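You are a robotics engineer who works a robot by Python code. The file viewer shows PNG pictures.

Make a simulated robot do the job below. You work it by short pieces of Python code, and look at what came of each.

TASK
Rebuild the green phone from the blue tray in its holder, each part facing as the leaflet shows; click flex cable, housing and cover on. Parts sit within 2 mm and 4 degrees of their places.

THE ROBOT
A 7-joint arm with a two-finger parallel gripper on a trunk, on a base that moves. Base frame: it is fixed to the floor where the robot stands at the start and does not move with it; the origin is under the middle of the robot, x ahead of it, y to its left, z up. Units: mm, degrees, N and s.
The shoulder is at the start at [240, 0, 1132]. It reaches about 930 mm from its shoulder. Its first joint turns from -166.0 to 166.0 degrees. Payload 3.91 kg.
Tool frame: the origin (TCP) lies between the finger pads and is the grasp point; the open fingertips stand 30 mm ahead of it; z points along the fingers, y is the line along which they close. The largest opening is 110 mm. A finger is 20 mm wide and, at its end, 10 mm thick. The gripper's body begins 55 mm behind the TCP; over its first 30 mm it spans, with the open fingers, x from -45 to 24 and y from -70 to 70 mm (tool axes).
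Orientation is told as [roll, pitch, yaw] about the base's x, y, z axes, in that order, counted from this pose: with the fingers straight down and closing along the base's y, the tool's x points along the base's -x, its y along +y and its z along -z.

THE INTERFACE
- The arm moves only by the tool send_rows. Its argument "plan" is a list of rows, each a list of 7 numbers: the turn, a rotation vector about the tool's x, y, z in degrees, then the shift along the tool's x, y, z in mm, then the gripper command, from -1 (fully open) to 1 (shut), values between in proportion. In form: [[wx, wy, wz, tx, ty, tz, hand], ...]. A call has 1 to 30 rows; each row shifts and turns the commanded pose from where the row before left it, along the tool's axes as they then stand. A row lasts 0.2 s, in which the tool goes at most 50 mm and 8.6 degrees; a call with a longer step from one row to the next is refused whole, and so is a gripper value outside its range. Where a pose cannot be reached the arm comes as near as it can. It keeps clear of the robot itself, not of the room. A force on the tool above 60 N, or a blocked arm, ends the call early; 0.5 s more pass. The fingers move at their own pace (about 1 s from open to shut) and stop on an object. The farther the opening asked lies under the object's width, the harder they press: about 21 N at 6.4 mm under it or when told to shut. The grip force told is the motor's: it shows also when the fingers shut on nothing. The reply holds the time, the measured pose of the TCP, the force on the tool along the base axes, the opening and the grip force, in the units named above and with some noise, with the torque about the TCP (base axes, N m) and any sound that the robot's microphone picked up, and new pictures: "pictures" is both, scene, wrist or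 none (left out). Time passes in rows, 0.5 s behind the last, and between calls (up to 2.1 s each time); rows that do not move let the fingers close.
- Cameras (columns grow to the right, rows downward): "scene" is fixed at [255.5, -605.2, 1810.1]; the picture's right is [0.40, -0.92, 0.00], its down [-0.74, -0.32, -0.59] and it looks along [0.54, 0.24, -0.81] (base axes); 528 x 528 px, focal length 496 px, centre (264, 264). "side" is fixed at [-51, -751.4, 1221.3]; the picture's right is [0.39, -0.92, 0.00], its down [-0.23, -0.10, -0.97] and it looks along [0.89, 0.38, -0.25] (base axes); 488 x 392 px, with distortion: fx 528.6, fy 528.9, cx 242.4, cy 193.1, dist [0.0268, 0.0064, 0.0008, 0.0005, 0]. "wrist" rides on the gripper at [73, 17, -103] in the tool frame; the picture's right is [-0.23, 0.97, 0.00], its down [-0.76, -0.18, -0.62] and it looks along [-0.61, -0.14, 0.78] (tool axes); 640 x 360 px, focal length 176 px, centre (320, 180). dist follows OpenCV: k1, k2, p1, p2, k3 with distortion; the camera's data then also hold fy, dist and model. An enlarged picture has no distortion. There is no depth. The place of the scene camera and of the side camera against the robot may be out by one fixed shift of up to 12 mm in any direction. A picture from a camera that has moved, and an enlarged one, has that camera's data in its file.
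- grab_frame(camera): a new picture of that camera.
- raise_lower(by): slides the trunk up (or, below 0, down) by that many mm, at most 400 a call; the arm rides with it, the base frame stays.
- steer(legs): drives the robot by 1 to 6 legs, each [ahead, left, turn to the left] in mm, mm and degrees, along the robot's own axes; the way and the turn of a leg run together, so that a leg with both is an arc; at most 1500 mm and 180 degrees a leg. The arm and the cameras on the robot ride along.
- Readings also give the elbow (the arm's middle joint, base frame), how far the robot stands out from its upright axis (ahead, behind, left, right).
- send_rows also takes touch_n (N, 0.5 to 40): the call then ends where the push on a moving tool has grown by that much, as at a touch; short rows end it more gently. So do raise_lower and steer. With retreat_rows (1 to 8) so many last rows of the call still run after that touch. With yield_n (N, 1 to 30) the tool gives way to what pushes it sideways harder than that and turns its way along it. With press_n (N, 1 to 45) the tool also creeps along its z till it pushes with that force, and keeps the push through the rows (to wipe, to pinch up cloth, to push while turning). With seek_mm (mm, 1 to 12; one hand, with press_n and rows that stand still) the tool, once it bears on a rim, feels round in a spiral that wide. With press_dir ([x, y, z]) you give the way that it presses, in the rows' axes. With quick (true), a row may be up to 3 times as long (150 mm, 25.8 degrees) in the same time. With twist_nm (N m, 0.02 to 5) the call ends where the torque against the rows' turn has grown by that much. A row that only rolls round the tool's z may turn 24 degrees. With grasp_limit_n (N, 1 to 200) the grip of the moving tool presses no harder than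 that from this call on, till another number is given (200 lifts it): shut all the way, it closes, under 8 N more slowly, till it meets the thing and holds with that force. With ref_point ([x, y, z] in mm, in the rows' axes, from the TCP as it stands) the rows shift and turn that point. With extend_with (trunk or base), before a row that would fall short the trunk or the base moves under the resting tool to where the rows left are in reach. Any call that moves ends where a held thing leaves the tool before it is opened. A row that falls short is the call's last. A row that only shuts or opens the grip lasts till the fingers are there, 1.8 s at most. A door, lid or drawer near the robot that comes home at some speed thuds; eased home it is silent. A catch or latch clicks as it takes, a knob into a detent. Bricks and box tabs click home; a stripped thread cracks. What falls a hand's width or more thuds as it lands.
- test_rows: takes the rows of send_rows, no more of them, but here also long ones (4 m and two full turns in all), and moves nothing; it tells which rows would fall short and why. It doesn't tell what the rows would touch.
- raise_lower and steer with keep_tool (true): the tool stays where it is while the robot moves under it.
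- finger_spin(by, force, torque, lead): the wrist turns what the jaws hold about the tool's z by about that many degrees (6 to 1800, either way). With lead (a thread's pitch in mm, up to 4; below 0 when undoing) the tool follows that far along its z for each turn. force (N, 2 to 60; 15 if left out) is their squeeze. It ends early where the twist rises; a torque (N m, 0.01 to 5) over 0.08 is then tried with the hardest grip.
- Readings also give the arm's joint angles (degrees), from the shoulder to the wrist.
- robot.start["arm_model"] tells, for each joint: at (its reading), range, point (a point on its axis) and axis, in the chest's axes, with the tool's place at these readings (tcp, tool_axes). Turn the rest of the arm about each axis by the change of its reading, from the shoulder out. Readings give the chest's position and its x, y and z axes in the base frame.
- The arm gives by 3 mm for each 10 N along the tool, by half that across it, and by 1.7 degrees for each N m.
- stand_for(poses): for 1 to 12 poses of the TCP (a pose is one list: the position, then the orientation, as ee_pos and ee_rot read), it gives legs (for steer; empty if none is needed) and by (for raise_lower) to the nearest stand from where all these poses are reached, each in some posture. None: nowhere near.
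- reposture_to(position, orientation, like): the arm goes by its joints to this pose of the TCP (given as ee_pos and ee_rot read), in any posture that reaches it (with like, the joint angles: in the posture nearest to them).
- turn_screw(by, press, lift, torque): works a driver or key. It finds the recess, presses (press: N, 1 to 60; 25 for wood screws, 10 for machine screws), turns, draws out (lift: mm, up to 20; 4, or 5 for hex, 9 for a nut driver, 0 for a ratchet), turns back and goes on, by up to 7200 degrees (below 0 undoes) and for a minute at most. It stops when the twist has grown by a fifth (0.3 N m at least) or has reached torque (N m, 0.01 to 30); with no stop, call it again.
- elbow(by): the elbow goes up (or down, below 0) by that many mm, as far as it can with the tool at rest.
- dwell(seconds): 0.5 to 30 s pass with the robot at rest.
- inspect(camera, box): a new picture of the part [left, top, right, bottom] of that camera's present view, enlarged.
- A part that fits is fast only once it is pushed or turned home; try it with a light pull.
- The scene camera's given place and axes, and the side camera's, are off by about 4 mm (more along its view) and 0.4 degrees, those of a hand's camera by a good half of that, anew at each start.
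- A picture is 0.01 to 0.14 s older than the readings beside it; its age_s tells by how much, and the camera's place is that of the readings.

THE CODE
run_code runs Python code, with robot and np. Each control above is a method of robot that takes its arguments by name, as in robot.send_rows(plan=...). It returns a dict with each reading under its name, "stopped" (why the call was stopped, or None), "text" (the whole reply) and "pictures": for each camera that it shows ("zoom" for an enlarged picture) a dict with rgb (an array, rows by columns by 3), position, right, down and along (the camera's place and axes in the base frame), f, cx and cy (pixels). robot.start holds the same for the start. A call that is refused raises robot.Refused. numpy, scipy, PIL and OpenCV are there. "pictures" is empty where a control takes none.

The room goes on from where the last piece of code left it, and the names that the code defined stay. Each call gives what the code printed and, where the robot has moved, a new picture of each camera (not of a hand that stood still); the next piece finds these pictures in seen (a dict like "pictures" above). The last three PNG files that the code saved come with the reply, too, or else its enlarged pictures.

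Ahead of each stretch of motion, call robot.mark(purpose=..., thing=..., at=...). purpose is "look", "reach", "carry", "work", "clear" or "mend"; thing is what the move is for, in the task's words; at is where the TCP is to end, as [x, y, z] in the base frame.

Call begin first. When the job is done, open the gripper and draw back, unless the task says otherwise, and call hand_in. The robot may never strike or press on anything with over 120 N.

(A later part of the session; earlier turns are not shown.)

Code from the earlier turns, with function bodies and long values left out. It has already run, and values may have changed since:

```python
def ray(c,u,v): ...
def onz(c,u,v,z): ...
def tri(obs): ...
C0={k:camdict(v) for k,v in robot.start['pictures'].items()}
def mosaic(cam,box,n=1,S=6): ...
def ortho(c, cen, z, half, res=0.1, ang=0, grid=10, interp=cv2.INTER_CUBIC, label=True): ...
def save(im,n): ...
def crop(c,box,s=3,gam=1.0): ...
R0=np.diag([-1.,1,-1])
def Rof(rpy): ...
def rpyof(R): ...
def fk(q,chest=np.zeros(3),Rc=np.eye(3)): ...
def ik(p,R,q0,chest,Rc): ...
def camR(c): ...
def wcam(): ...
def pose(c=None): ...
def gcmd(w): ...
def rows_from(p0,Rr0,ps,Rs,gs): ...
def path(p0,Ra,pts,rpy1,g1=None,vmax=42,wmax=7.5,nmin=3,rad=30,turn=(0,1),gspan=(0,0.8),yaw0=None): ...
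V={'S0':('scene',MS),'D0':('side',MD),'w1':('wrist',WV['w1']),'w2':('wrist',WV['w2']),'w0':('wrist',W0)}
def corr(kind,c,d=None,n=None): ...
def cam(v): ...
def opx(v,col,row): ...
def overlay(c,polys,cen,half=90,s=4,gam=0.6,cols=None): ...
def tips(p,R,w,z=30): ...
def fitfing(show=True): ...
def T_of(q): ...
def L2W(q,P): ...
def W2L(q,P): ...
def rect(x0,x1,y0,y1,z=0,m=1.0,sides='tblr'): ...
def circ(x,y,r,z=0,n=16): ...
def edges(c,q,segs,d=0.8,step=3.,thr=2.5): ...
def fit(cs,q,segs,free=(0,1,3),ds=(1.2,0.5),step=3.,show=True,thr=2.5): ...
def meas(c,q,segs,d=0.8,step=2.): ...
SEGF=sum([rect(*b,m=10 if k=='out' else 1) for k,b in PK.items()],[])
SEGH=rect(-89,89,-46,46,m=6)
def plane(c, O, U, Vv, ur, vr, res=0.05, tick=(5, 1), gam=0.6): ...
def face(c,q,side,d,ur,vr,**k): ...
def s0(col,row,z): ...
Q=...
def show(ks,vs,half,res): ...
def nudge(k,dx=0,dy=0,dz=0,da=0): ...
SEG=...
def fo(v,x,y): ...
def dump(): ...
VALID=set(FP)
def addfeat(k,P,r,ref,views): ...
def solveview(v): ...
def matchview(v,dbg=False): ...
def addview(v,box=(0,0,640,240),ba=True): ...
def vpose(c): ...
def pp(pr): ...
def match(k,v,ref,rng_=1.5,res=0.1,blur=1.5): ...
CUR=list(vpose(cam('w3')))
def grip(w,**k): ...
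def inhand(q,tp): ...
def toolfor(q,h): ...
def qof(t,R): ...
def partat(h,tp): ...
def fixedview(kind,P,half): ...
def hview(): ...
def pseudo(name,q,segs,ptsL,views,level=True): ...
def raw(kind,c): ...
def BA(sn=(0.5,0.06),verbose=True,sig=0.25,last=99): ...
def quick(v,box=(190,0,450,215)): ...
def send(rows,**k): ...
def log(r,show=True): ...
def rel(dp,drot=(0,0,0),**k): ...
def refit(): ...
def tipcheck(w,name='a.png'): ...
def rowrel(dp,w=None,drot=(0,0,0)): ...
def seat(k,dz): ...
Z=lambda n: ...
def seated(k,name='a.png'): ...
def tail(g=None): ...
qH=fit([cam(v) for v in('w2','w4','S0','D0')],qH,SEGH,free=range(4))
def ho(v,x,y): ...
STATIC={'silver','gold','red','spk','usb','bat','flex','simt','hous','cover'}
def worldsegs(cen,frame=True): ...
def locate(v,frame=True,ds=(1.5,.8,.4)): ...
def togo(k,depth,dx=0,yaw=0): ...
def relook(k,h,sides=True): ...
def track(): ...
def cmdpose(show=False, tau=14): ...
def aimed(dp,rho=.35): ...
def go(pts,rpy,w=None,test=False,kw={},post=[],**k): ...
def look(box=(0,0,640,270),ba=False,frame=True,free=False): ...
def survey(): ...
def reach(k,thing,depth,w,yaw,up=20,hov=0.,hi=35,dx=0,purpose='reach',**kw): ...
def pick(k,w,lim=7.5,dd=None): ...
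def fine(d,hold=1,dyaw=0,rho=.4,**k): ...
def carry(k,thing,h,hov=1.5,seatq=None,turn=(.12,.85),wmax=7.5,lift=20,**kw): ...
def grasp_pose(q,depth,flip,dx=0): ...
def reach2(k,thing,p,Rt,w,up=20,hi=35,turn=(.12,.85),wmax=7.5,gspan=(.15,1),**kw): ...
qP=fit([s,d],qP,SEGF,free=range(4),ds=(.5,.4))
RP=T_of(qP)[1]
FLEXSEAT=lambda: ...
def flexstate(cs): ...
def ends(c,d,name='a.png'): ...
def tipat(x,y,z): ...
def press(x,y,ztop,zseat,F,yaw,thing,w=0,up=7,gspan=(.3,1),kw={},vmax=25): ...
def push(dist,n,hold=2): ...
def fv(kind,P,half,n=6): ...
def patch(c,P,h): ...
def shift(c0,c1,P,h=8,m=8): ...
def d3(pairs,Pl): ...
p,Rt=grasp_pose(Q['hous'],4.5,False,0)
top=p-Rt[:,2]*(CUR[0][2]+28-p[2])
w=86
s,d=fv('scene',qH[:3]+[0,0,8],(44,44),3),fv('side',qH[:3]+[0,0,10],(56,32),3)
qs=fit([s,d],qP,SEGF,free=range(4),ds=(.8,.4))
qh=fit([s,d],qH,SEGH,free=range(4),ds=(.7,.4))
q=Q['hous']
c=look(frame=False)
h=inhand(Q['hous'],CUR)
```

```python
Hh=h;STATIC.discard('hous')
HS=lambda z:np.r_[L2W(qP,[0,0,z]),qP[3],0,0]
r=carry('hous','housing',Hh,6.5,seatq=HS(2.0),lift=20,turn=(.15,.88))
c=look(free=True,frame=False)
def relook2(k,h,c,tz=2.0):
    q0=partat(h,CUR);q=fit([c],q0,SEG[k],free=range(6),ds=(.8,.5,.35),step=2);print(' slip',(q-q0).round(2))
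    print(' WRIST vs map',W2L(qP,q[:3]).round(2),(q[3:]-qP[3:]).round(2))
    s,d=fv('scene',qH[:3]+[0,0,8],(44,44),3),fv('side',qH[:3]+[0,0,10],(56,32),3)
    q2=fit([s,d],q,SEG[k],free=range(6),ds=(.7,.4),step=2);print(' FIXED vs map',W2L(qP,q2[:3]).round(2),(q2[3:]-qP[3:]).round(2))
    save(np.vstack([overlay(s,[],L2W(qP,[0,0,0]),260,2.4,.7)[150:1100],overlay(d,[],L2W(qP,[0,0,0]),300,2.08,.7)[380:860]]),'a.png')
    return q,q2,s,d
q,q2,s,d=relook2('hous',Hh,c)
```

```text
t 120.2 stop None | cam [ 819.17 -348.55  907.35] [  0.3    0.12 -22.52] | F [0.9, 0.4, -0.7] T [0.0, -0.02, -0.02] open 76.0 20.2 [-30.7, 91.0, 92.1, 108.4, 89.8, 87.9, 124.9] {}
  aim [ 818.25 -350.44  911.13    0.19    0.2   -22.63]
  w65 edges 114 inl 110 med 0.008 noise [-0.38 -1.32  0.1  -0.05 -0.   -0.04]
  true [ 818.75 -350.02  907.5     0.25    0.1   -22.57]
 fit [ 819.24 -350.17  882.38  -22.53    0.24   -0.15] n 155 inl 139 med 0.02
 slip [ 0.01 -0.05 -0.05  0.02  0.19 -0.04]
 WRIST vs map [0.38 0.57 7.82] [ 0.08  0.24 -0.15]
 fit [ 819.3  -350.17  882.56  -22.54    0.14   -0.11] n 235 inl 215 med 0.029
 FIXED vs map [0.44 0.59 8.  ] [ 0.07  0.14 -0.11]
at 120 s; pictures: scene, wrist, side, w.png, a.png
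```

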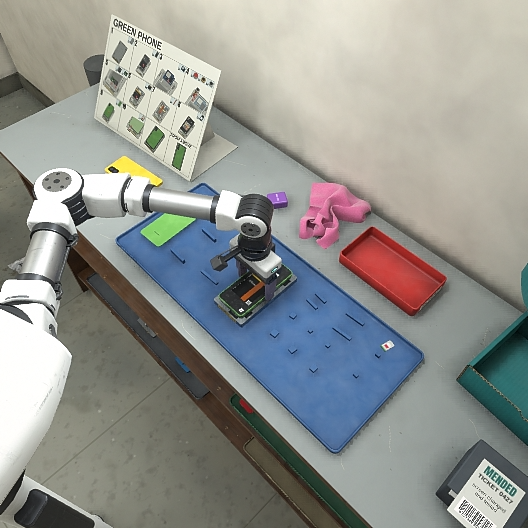

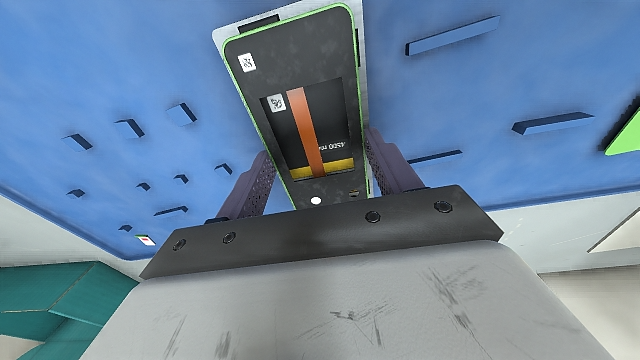

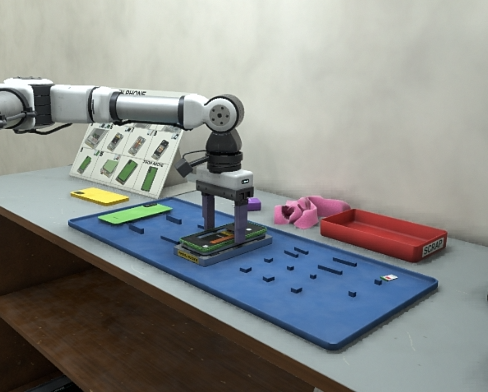

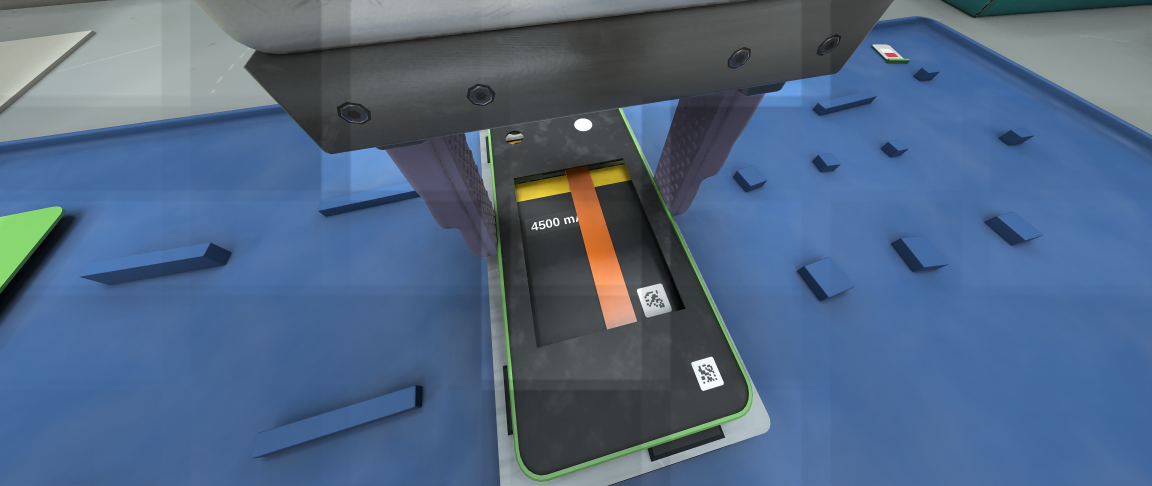

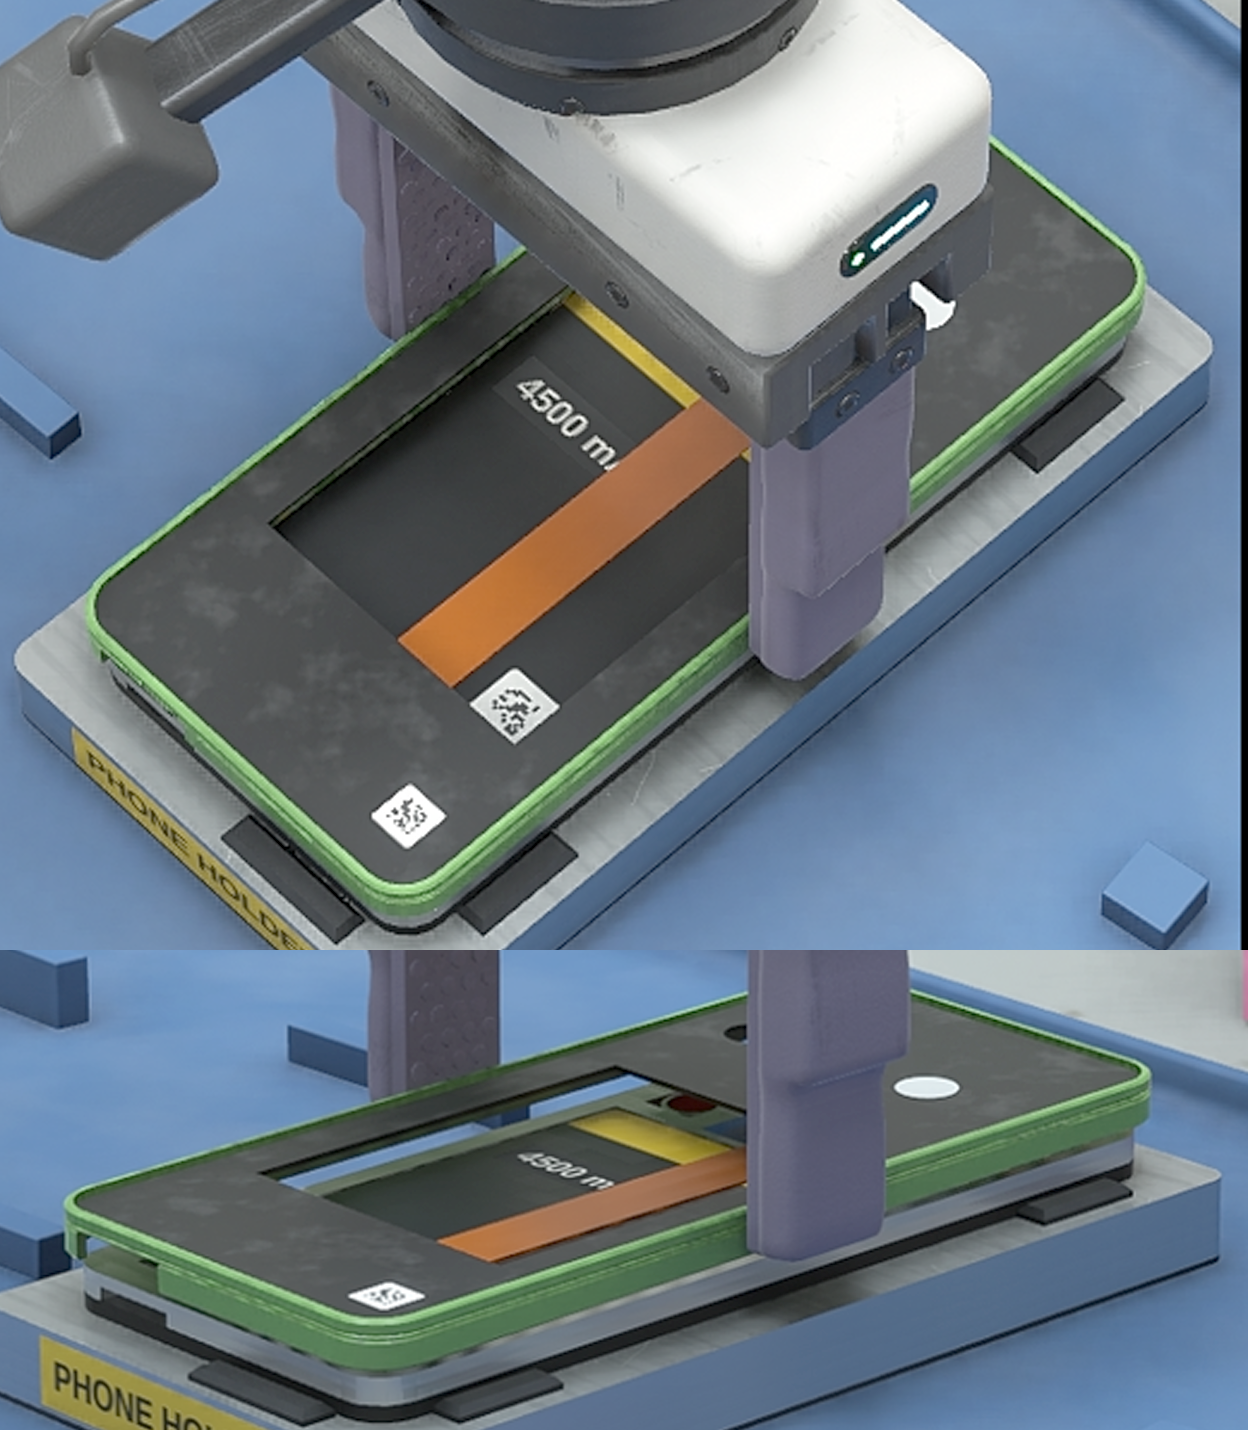

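```python
r=fine([-.42,-.58,-4.7],dyaw=-.07)
c=look(frame=False);q,q2,s,d=relook2('hous',Hh,c)
```

```text
cmd [-0.33 -0.15 -5.05]
t 121.1 stop None | cam [ 818.5  -349.84  903.08] [  0.18   0.05 -22.66] | F [-1.3, -0.8, -0.3] T [-0.01, 0.0, -0.02] open 76.0 20.9 [-30.7, 90.6, 92.6, 108.5, 90.3, 87.5, 124.9] {}
  w66 edges 124 inl 114 med 0.011 noise [-0.14 -0.34 -0.51  0.02  0.01  0.05]
  true [ 818.39 -350.08  902.55    0.2     0.07  -22.61]
 fit [ 818.86 -350.25  877.47  -22.57    0.21   -0.17] n 156 inl 151 med 0.012
 slip [-0.   -0.03 -0.    0.01  0.2  -0.04]
 WRIST vs map [0.07 0.36 2.92] [ 0.04  0.21 -0.17]
 fit [ 819.04 -350.23  877.45  -22.58    0.17   -0.13] n 210 inl 191 med 0.03
 FIXED vs map [0.23 0.44 2.9 ] [ 0.03  0.17 -0.13]
at 121 s; pictures: scene, wrist, side, w.png, a.png
```

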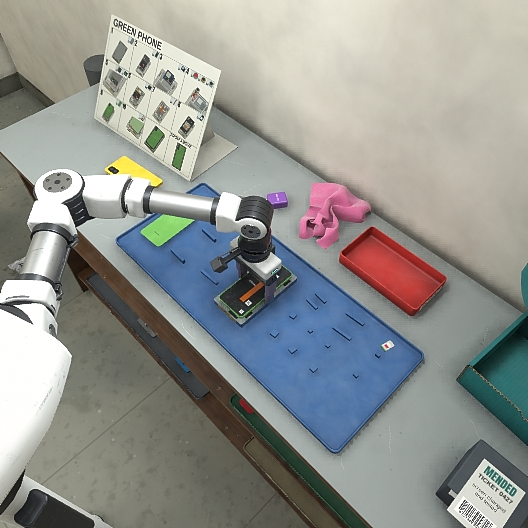

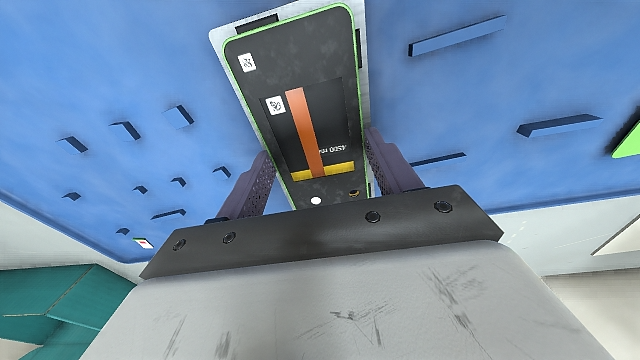

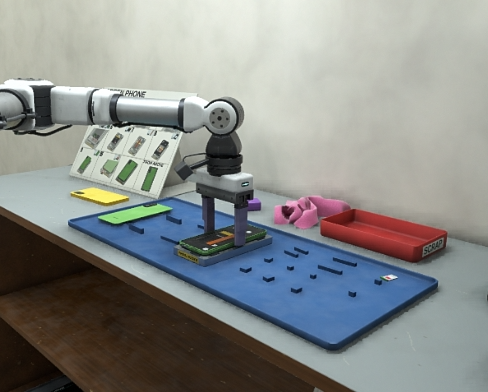

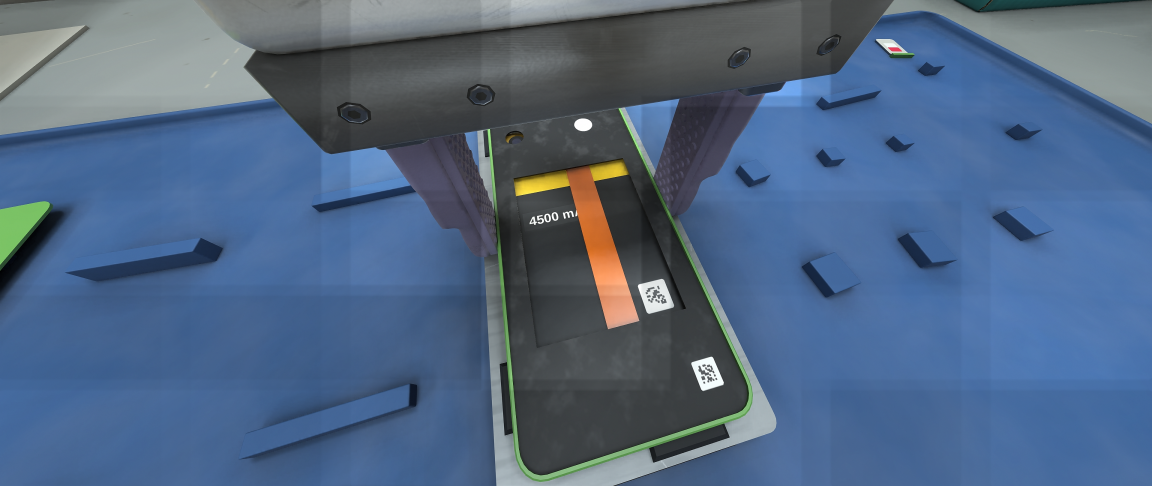

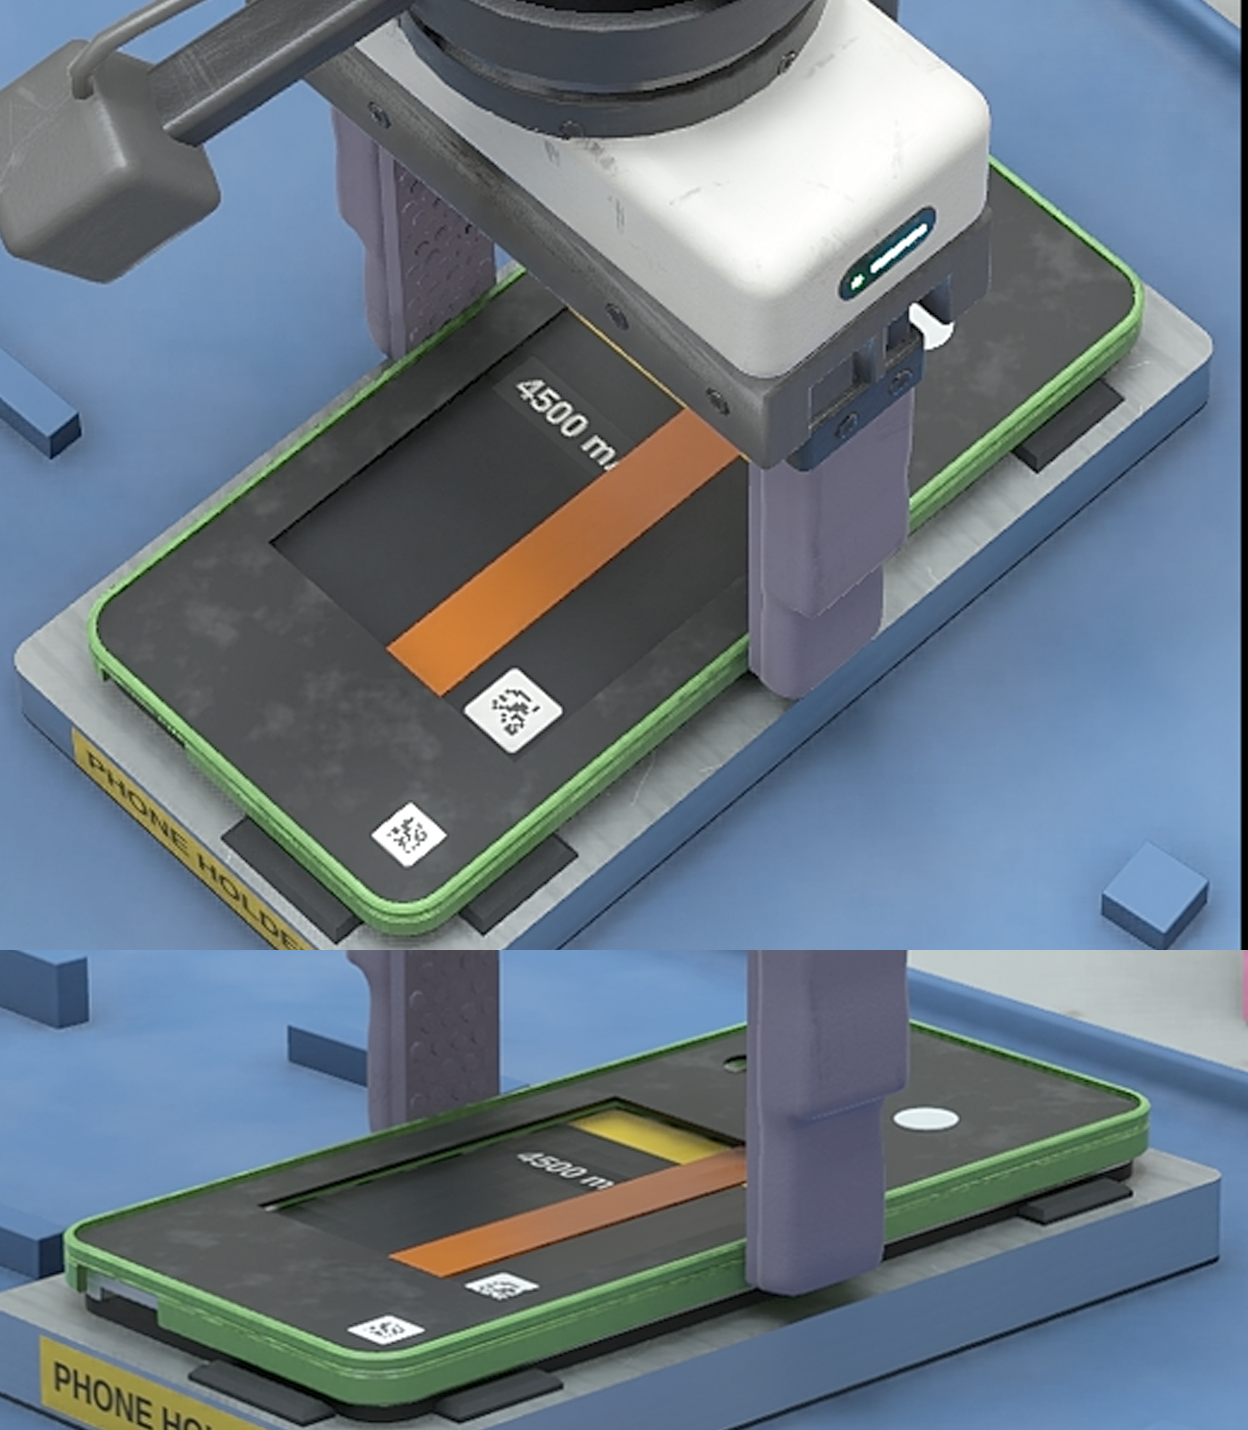

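```python
robot.mark(purpose='work',thing='housing',at=(CUR[0]-[0,0,1.3]).round(1).tolist())
r=send([rowrel(RP@[-.1,-.3,-1.5])]+[rowrel([0,0,-2.1])]*5+Z(2))
c=look(frame=False);q,q2,s,d=relook2('hous',Hh,c)
```

```text
t 122.8 stop None | cam [ 818.46 -350.93  901.77] [  0.08  -0.15 -22.55] | F [0.2, 2.1, 21.7] T [-0.01, 0.11, 0.03] open 76.0 20.1 [-30.7, 90.4, 92.9, 108.3, 90.6, 87.2, 124.9] {'mean force': [-0.65, 1.31, 22.0], 'heard': 'snap'}
  w67 edges 120 inl 114 med 0.011 noise [-0.33  0.65 -0.83  0.03  0.01  0.  ]
  true [ 818.12 -350.22  900.9     0.11   -0.13  -22.54]
 fit [ 818.65 -350.44  875.89  -22.52    0.08   -0.08] n 153 inl 148 med 0.016
 slip [-0.   -0.02  0.06 -0.    0.16  0.26]
 WRIST vs map [-0.05  0.1   1.33] [ 0.08  0.08 -0.08]
 fit [ 818.77 -350.45  875.92  -22.49    0.06   -0.03] n 204 inl 194 med 0.026
 FIXED vs map [0.06 0.13 1.36] [ 0.11  0.06 -0.03]
at 123 s; pictures: scene, wrist, side, w.png, a.png
```

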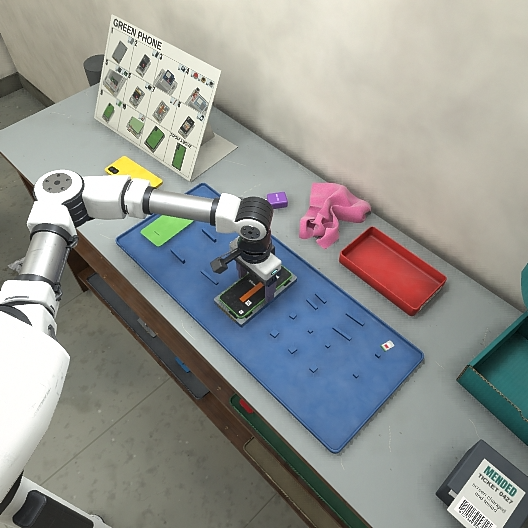

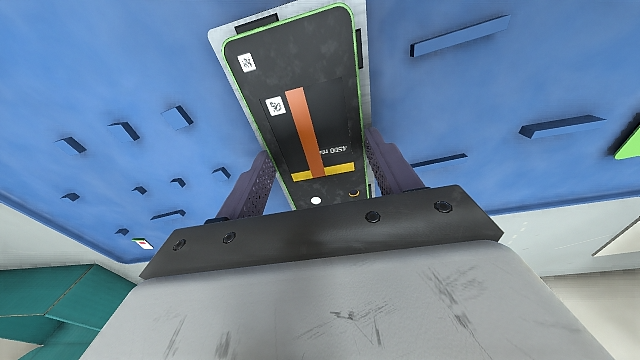

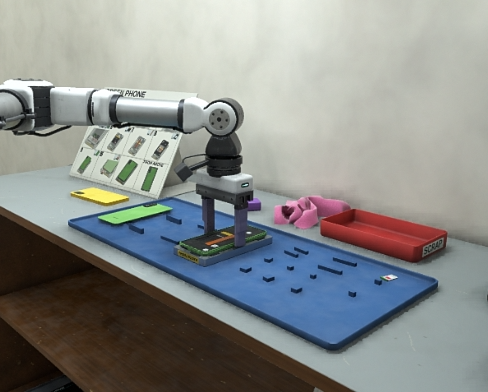

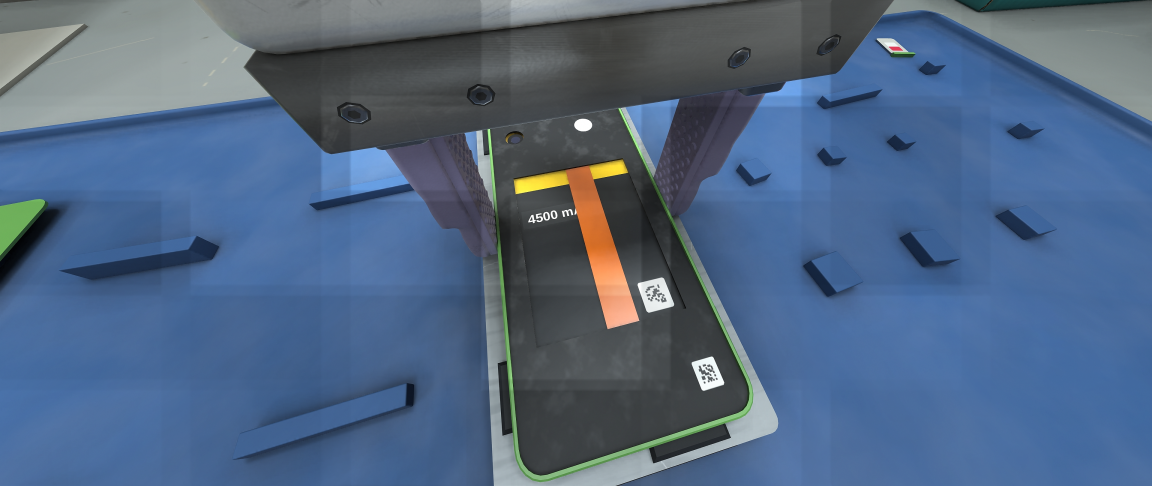

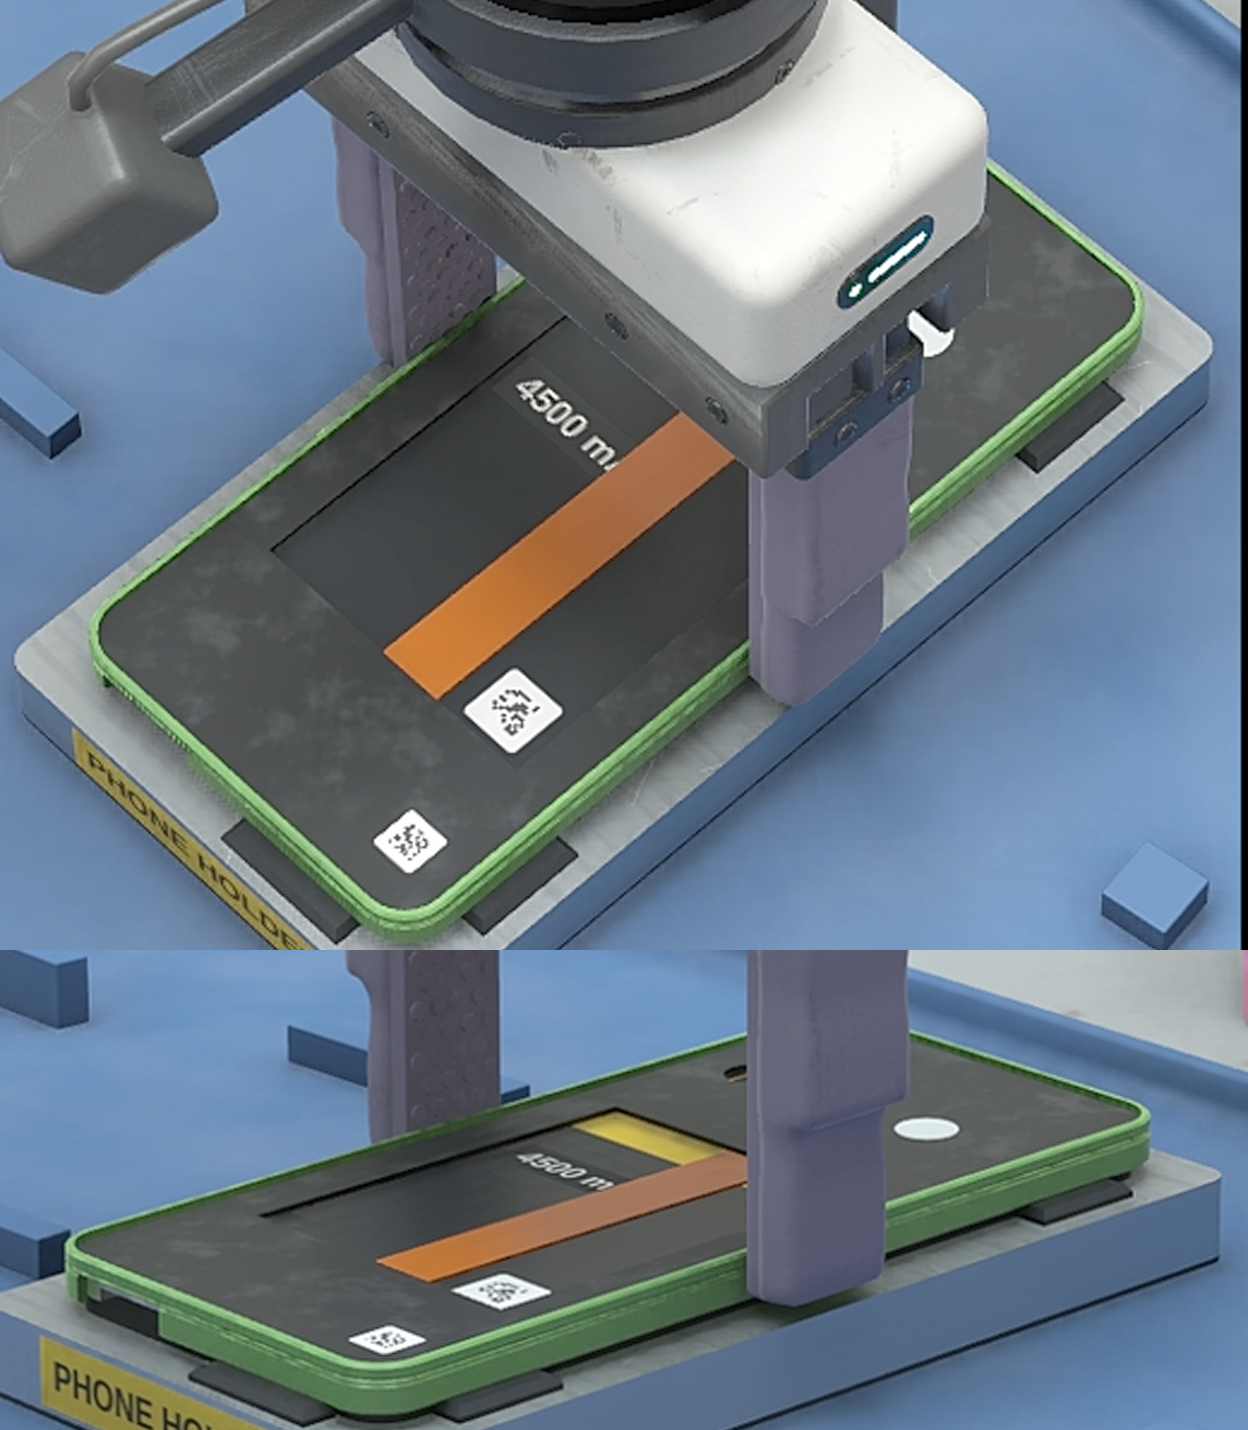

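```python
qHs=q.copy()
q=Q['cover'];s,d=fv('scene',q[:3],(44,44),3),fv('side',q[:3],(56,32),3)
q1=fit([s,d],q,SEG['cover'],free=(0,1,3),ds=(.7,.4),step=2);print((q1-q).round(2))
q2=fit([s,d],q,SEG['cover'],free=range(6),ds=(.7,.4),step=2);print((q2-q).round(2))
print([(a.round(2).tolist(),b.round(2).tolist()) for a,b,_ in SEG['cover'] if np.linalg.norm(a-b)>4],len(SEG['cover']))
save(np.hstack([ortho(x,q[:2],q[2],(100,75),res=.25,ang=q[3]) for x in(s,cam('S0'))]),'a.png')
save(overlay(d,[],q[:3],330,2.2,.7)[450:1000],'b.png')
```

```text
fit [927.28 -74.72 861.81 -19.62   0.     0.  ] n 298 inl 278 med 0.041
[0.02 0.02 0.   0.01 0.   0.  ]
 fit [927.24 -74.82 861.91 -19.68   0.06  -0.05] n 315 inl 301 med 0.026
[-0.02 -0.08  0.1  -0.05  0.06 -0.05]
[([81.05, -27.55, 0.0], [81.05, 27.55, 0.0]), ([-81.05, -27.55, 0.0], [-81.05, 27.55, 0.0]), ([-72.05, 36.55, 0.0], [72.05, 36.55, 0.0]), ([-72.05, -36.55, 0.0], [72.05, -36.55, 0.0])] 4
at 123 s; pictures: a.png, b.png
```

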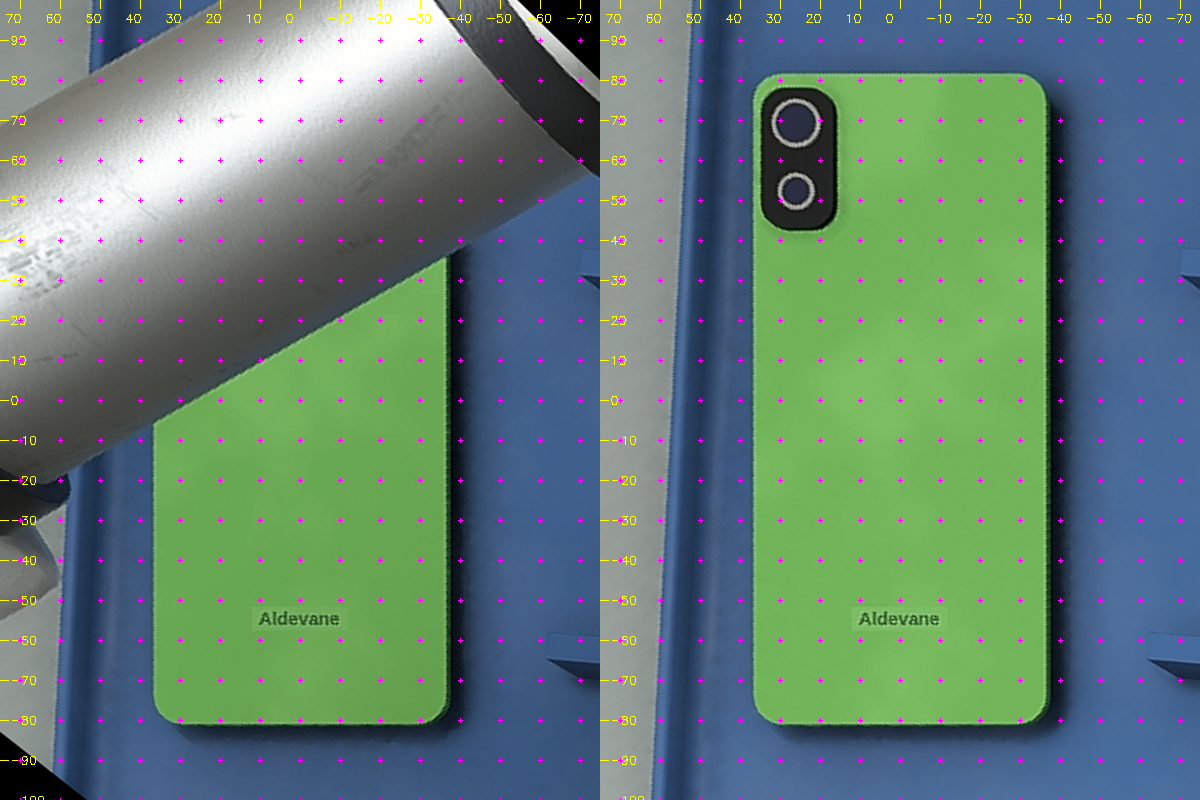

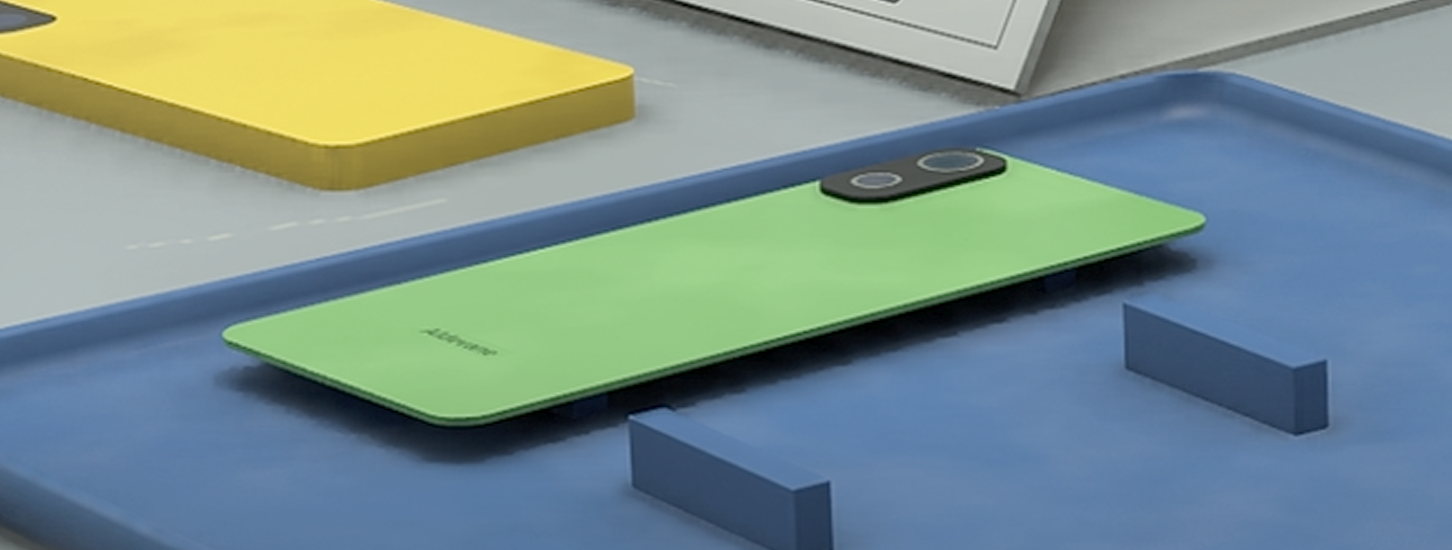

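```python
def rayof(c,uv):
    v=c['along']+c['right']*(uv[0]-c['cx'])/c['f']+c['down']*(uv[1]-c['cy'])/c['f'];return c['position'],v/np.linalg.norm(v)
def tri(*rs):
    A=sum(np.eye(3)-np.outer(v,v) for o,v in rs);b=sum((np.eye(3)-np.outer(v,v))@o for o,v in rs);return np.linalg.solve(A,b)
cs_,cd_=corr('scene',C0['scene']),corr('side',C0['side'])
for a,b in(((111,15),(80,79)),((221,70),(187,90)),((93,141),(70,173)),((190,180),(172,187))):print(tri(rayof(cs_,a),rayof(cd_,b)).round(0))
Q['cover']=q1;q=q1
ims=[np.hstack([ortho(x,L2W(q,[-45,55,0])[:2],z,(8,16),res=.1,ang=q[3],grid=5) for x in(cam('S0'),d,cam('w2'))]) for z in(856,858,860,862)]
save(np.vstack(ims),'a.png')
print([(v,vpose(cam(v))[0].round(0).tolist(),round(rpyof(vpose(cam(v))[1])[2])) for v in V if v[0]=='w' and vpose(cam(v))[0][1]>-300])
```

```text
[1277.  303. 1142.]
[1199.  -81. 1125.]
[1080.  254.  896.]
[1051.  -79.  896.]
[('w2', [855.0, -244.0, 964.0], -20), ('w3', [858.0, -251.0, 892.0], -21), ('w4', [858.0, -251.0, 892.0], -21), ('w23', [987.0, -216.0, 885.0], -25), ('w24', [886.0, -220.0, 885.0], -23), ('w25', [887.0, -220.0, 885.0], -23)]
at 123 s; pictures: a.png
```

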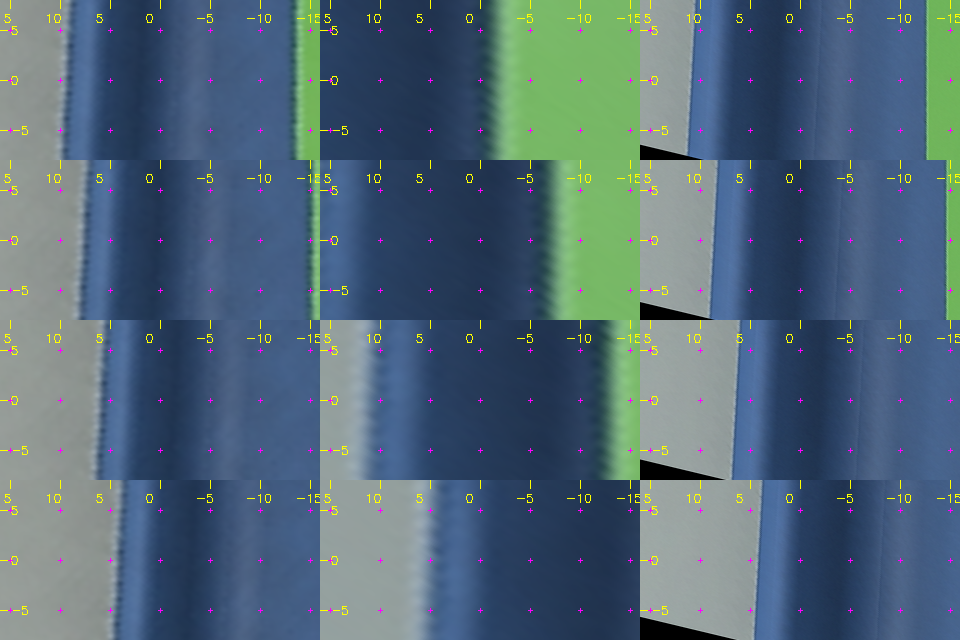

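```python
robot.mark(purpose='clear',thing='housing',at=CUR[0].round(1).tolist())
r=send([rowrel([0,0,5.0])]*2+[rowrel([0,0,0],80)])
STATIC.add('cover')
p,Rt=grasp_pose(Q['cover'],1.7,False,1.5);w=80
robot.mark(purpose='reach',thing='cover',at=p.round(1).tolist())
zt=CUR[0][2]+28
r=go([np.r_[cmdpose()[0][:2],zt],np.r_[p[:2],zt],p+[0,0,3]],rpyof(Rt),w,vmax=36,rad=17,turn=(.15,.85),post=tail(w))
c=look(free=True,frame=False)
q=fit([c],Q['cover'],SEG['cover'],free=range(6),ds=(.7,.4),step=2);print(' part seen',(q-Q['cover']).round(2))
h=inhand(Q['cover'],CUR);print(' part in tool',qof(h[0],R0.T@h[1]).round(2))
s,d=fv('scene',qH[:3]+[0,0,8],(44,44),6),fv('side',qH[:3]+[0,0,10],(56,32),6);sH,dH=s,d
q2=fit([s,d],HS(1.5),SEG['hous'],free=range(6),ds=(.7,.4),step=2);print('housing',W2L(qP,q2[:3]).round(2),(q2[3:]-qP[3:]).round(2));qHs=q2
print('holder',(fit([s,d],qH,SEGH,free=range(4),ds=(.7,.4))-qH).round(2))
save(np.vstack([overlay(s,[],L2W(qP,[0,0,0]),260,2.4,.7)[150:1100],overlay(d,[],L2W(qP,[0,0,0]),300,2.08,.7)[380:860]]),'a.png')
d=fv('side',q[:3],(56,32),3);save(overlay(d,[],q[:3],200,3.5,.7)[400:950],'b.png')
```

```text
t 124.1 stop None | cam [ 816.49 -351.12  901.66] [  0.41   0.26 -22.56] | F [0.8, -0.2, 0.1] T [0.0, -0.02, 0.01] open 79.7 0.0 [-30.5, 90.3, 92.3, 108.5, 90.5, 88.2, 124.6] {}
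t 127.5 stop None | cam [930.51 -76.   891.97] [  0.08   0.01 -19.67] | F [-0.4, -0.3, -0.4] T [-0.01, -0.01, 0.02] open 79.7 0.0 [-54.1, 88.4, 92.4, 90.6, 91.6, 87.6, 163.1] {}
  aim [928.7  -75.22 893.11   0.     0.   -19.62]
  w68 edges 167 inl 164 med 0.017 noise [-0.9   0.88 -0.88 -0.06  0.01 -0.01]
  true [929.58 -75.23 891.12   0.02  -0.   -19.68]
 fit [927.31 -74.65 861.7  -19.63  -0.52   0.05] n 170 inl 169 med 0.002
 part seen [ 0.03  0.07 -0.11 -0.01 -0.52  0.05]
 part in tool [ 2.34 -0.3  29.31  0.06 -0.02  0.  ]
 fit [ 818.62 -350.52  876.12  -22.52   -0.01   -0.02] n 296 inl 250 med 0.034
housing [-0.05  0.01  1.56] [ 0.08 -0.01 -0.02]
 fit [ 818.39 -350.12  867.53  -22.6     0.      0.  ] n 285 inl 241 med 0.039
holder [ 0.02 -0.13 -0.1   0.02  0.    0.  ]
at 128 s; pictures: scene, wrist, side, w.png, a.png, b.png
```

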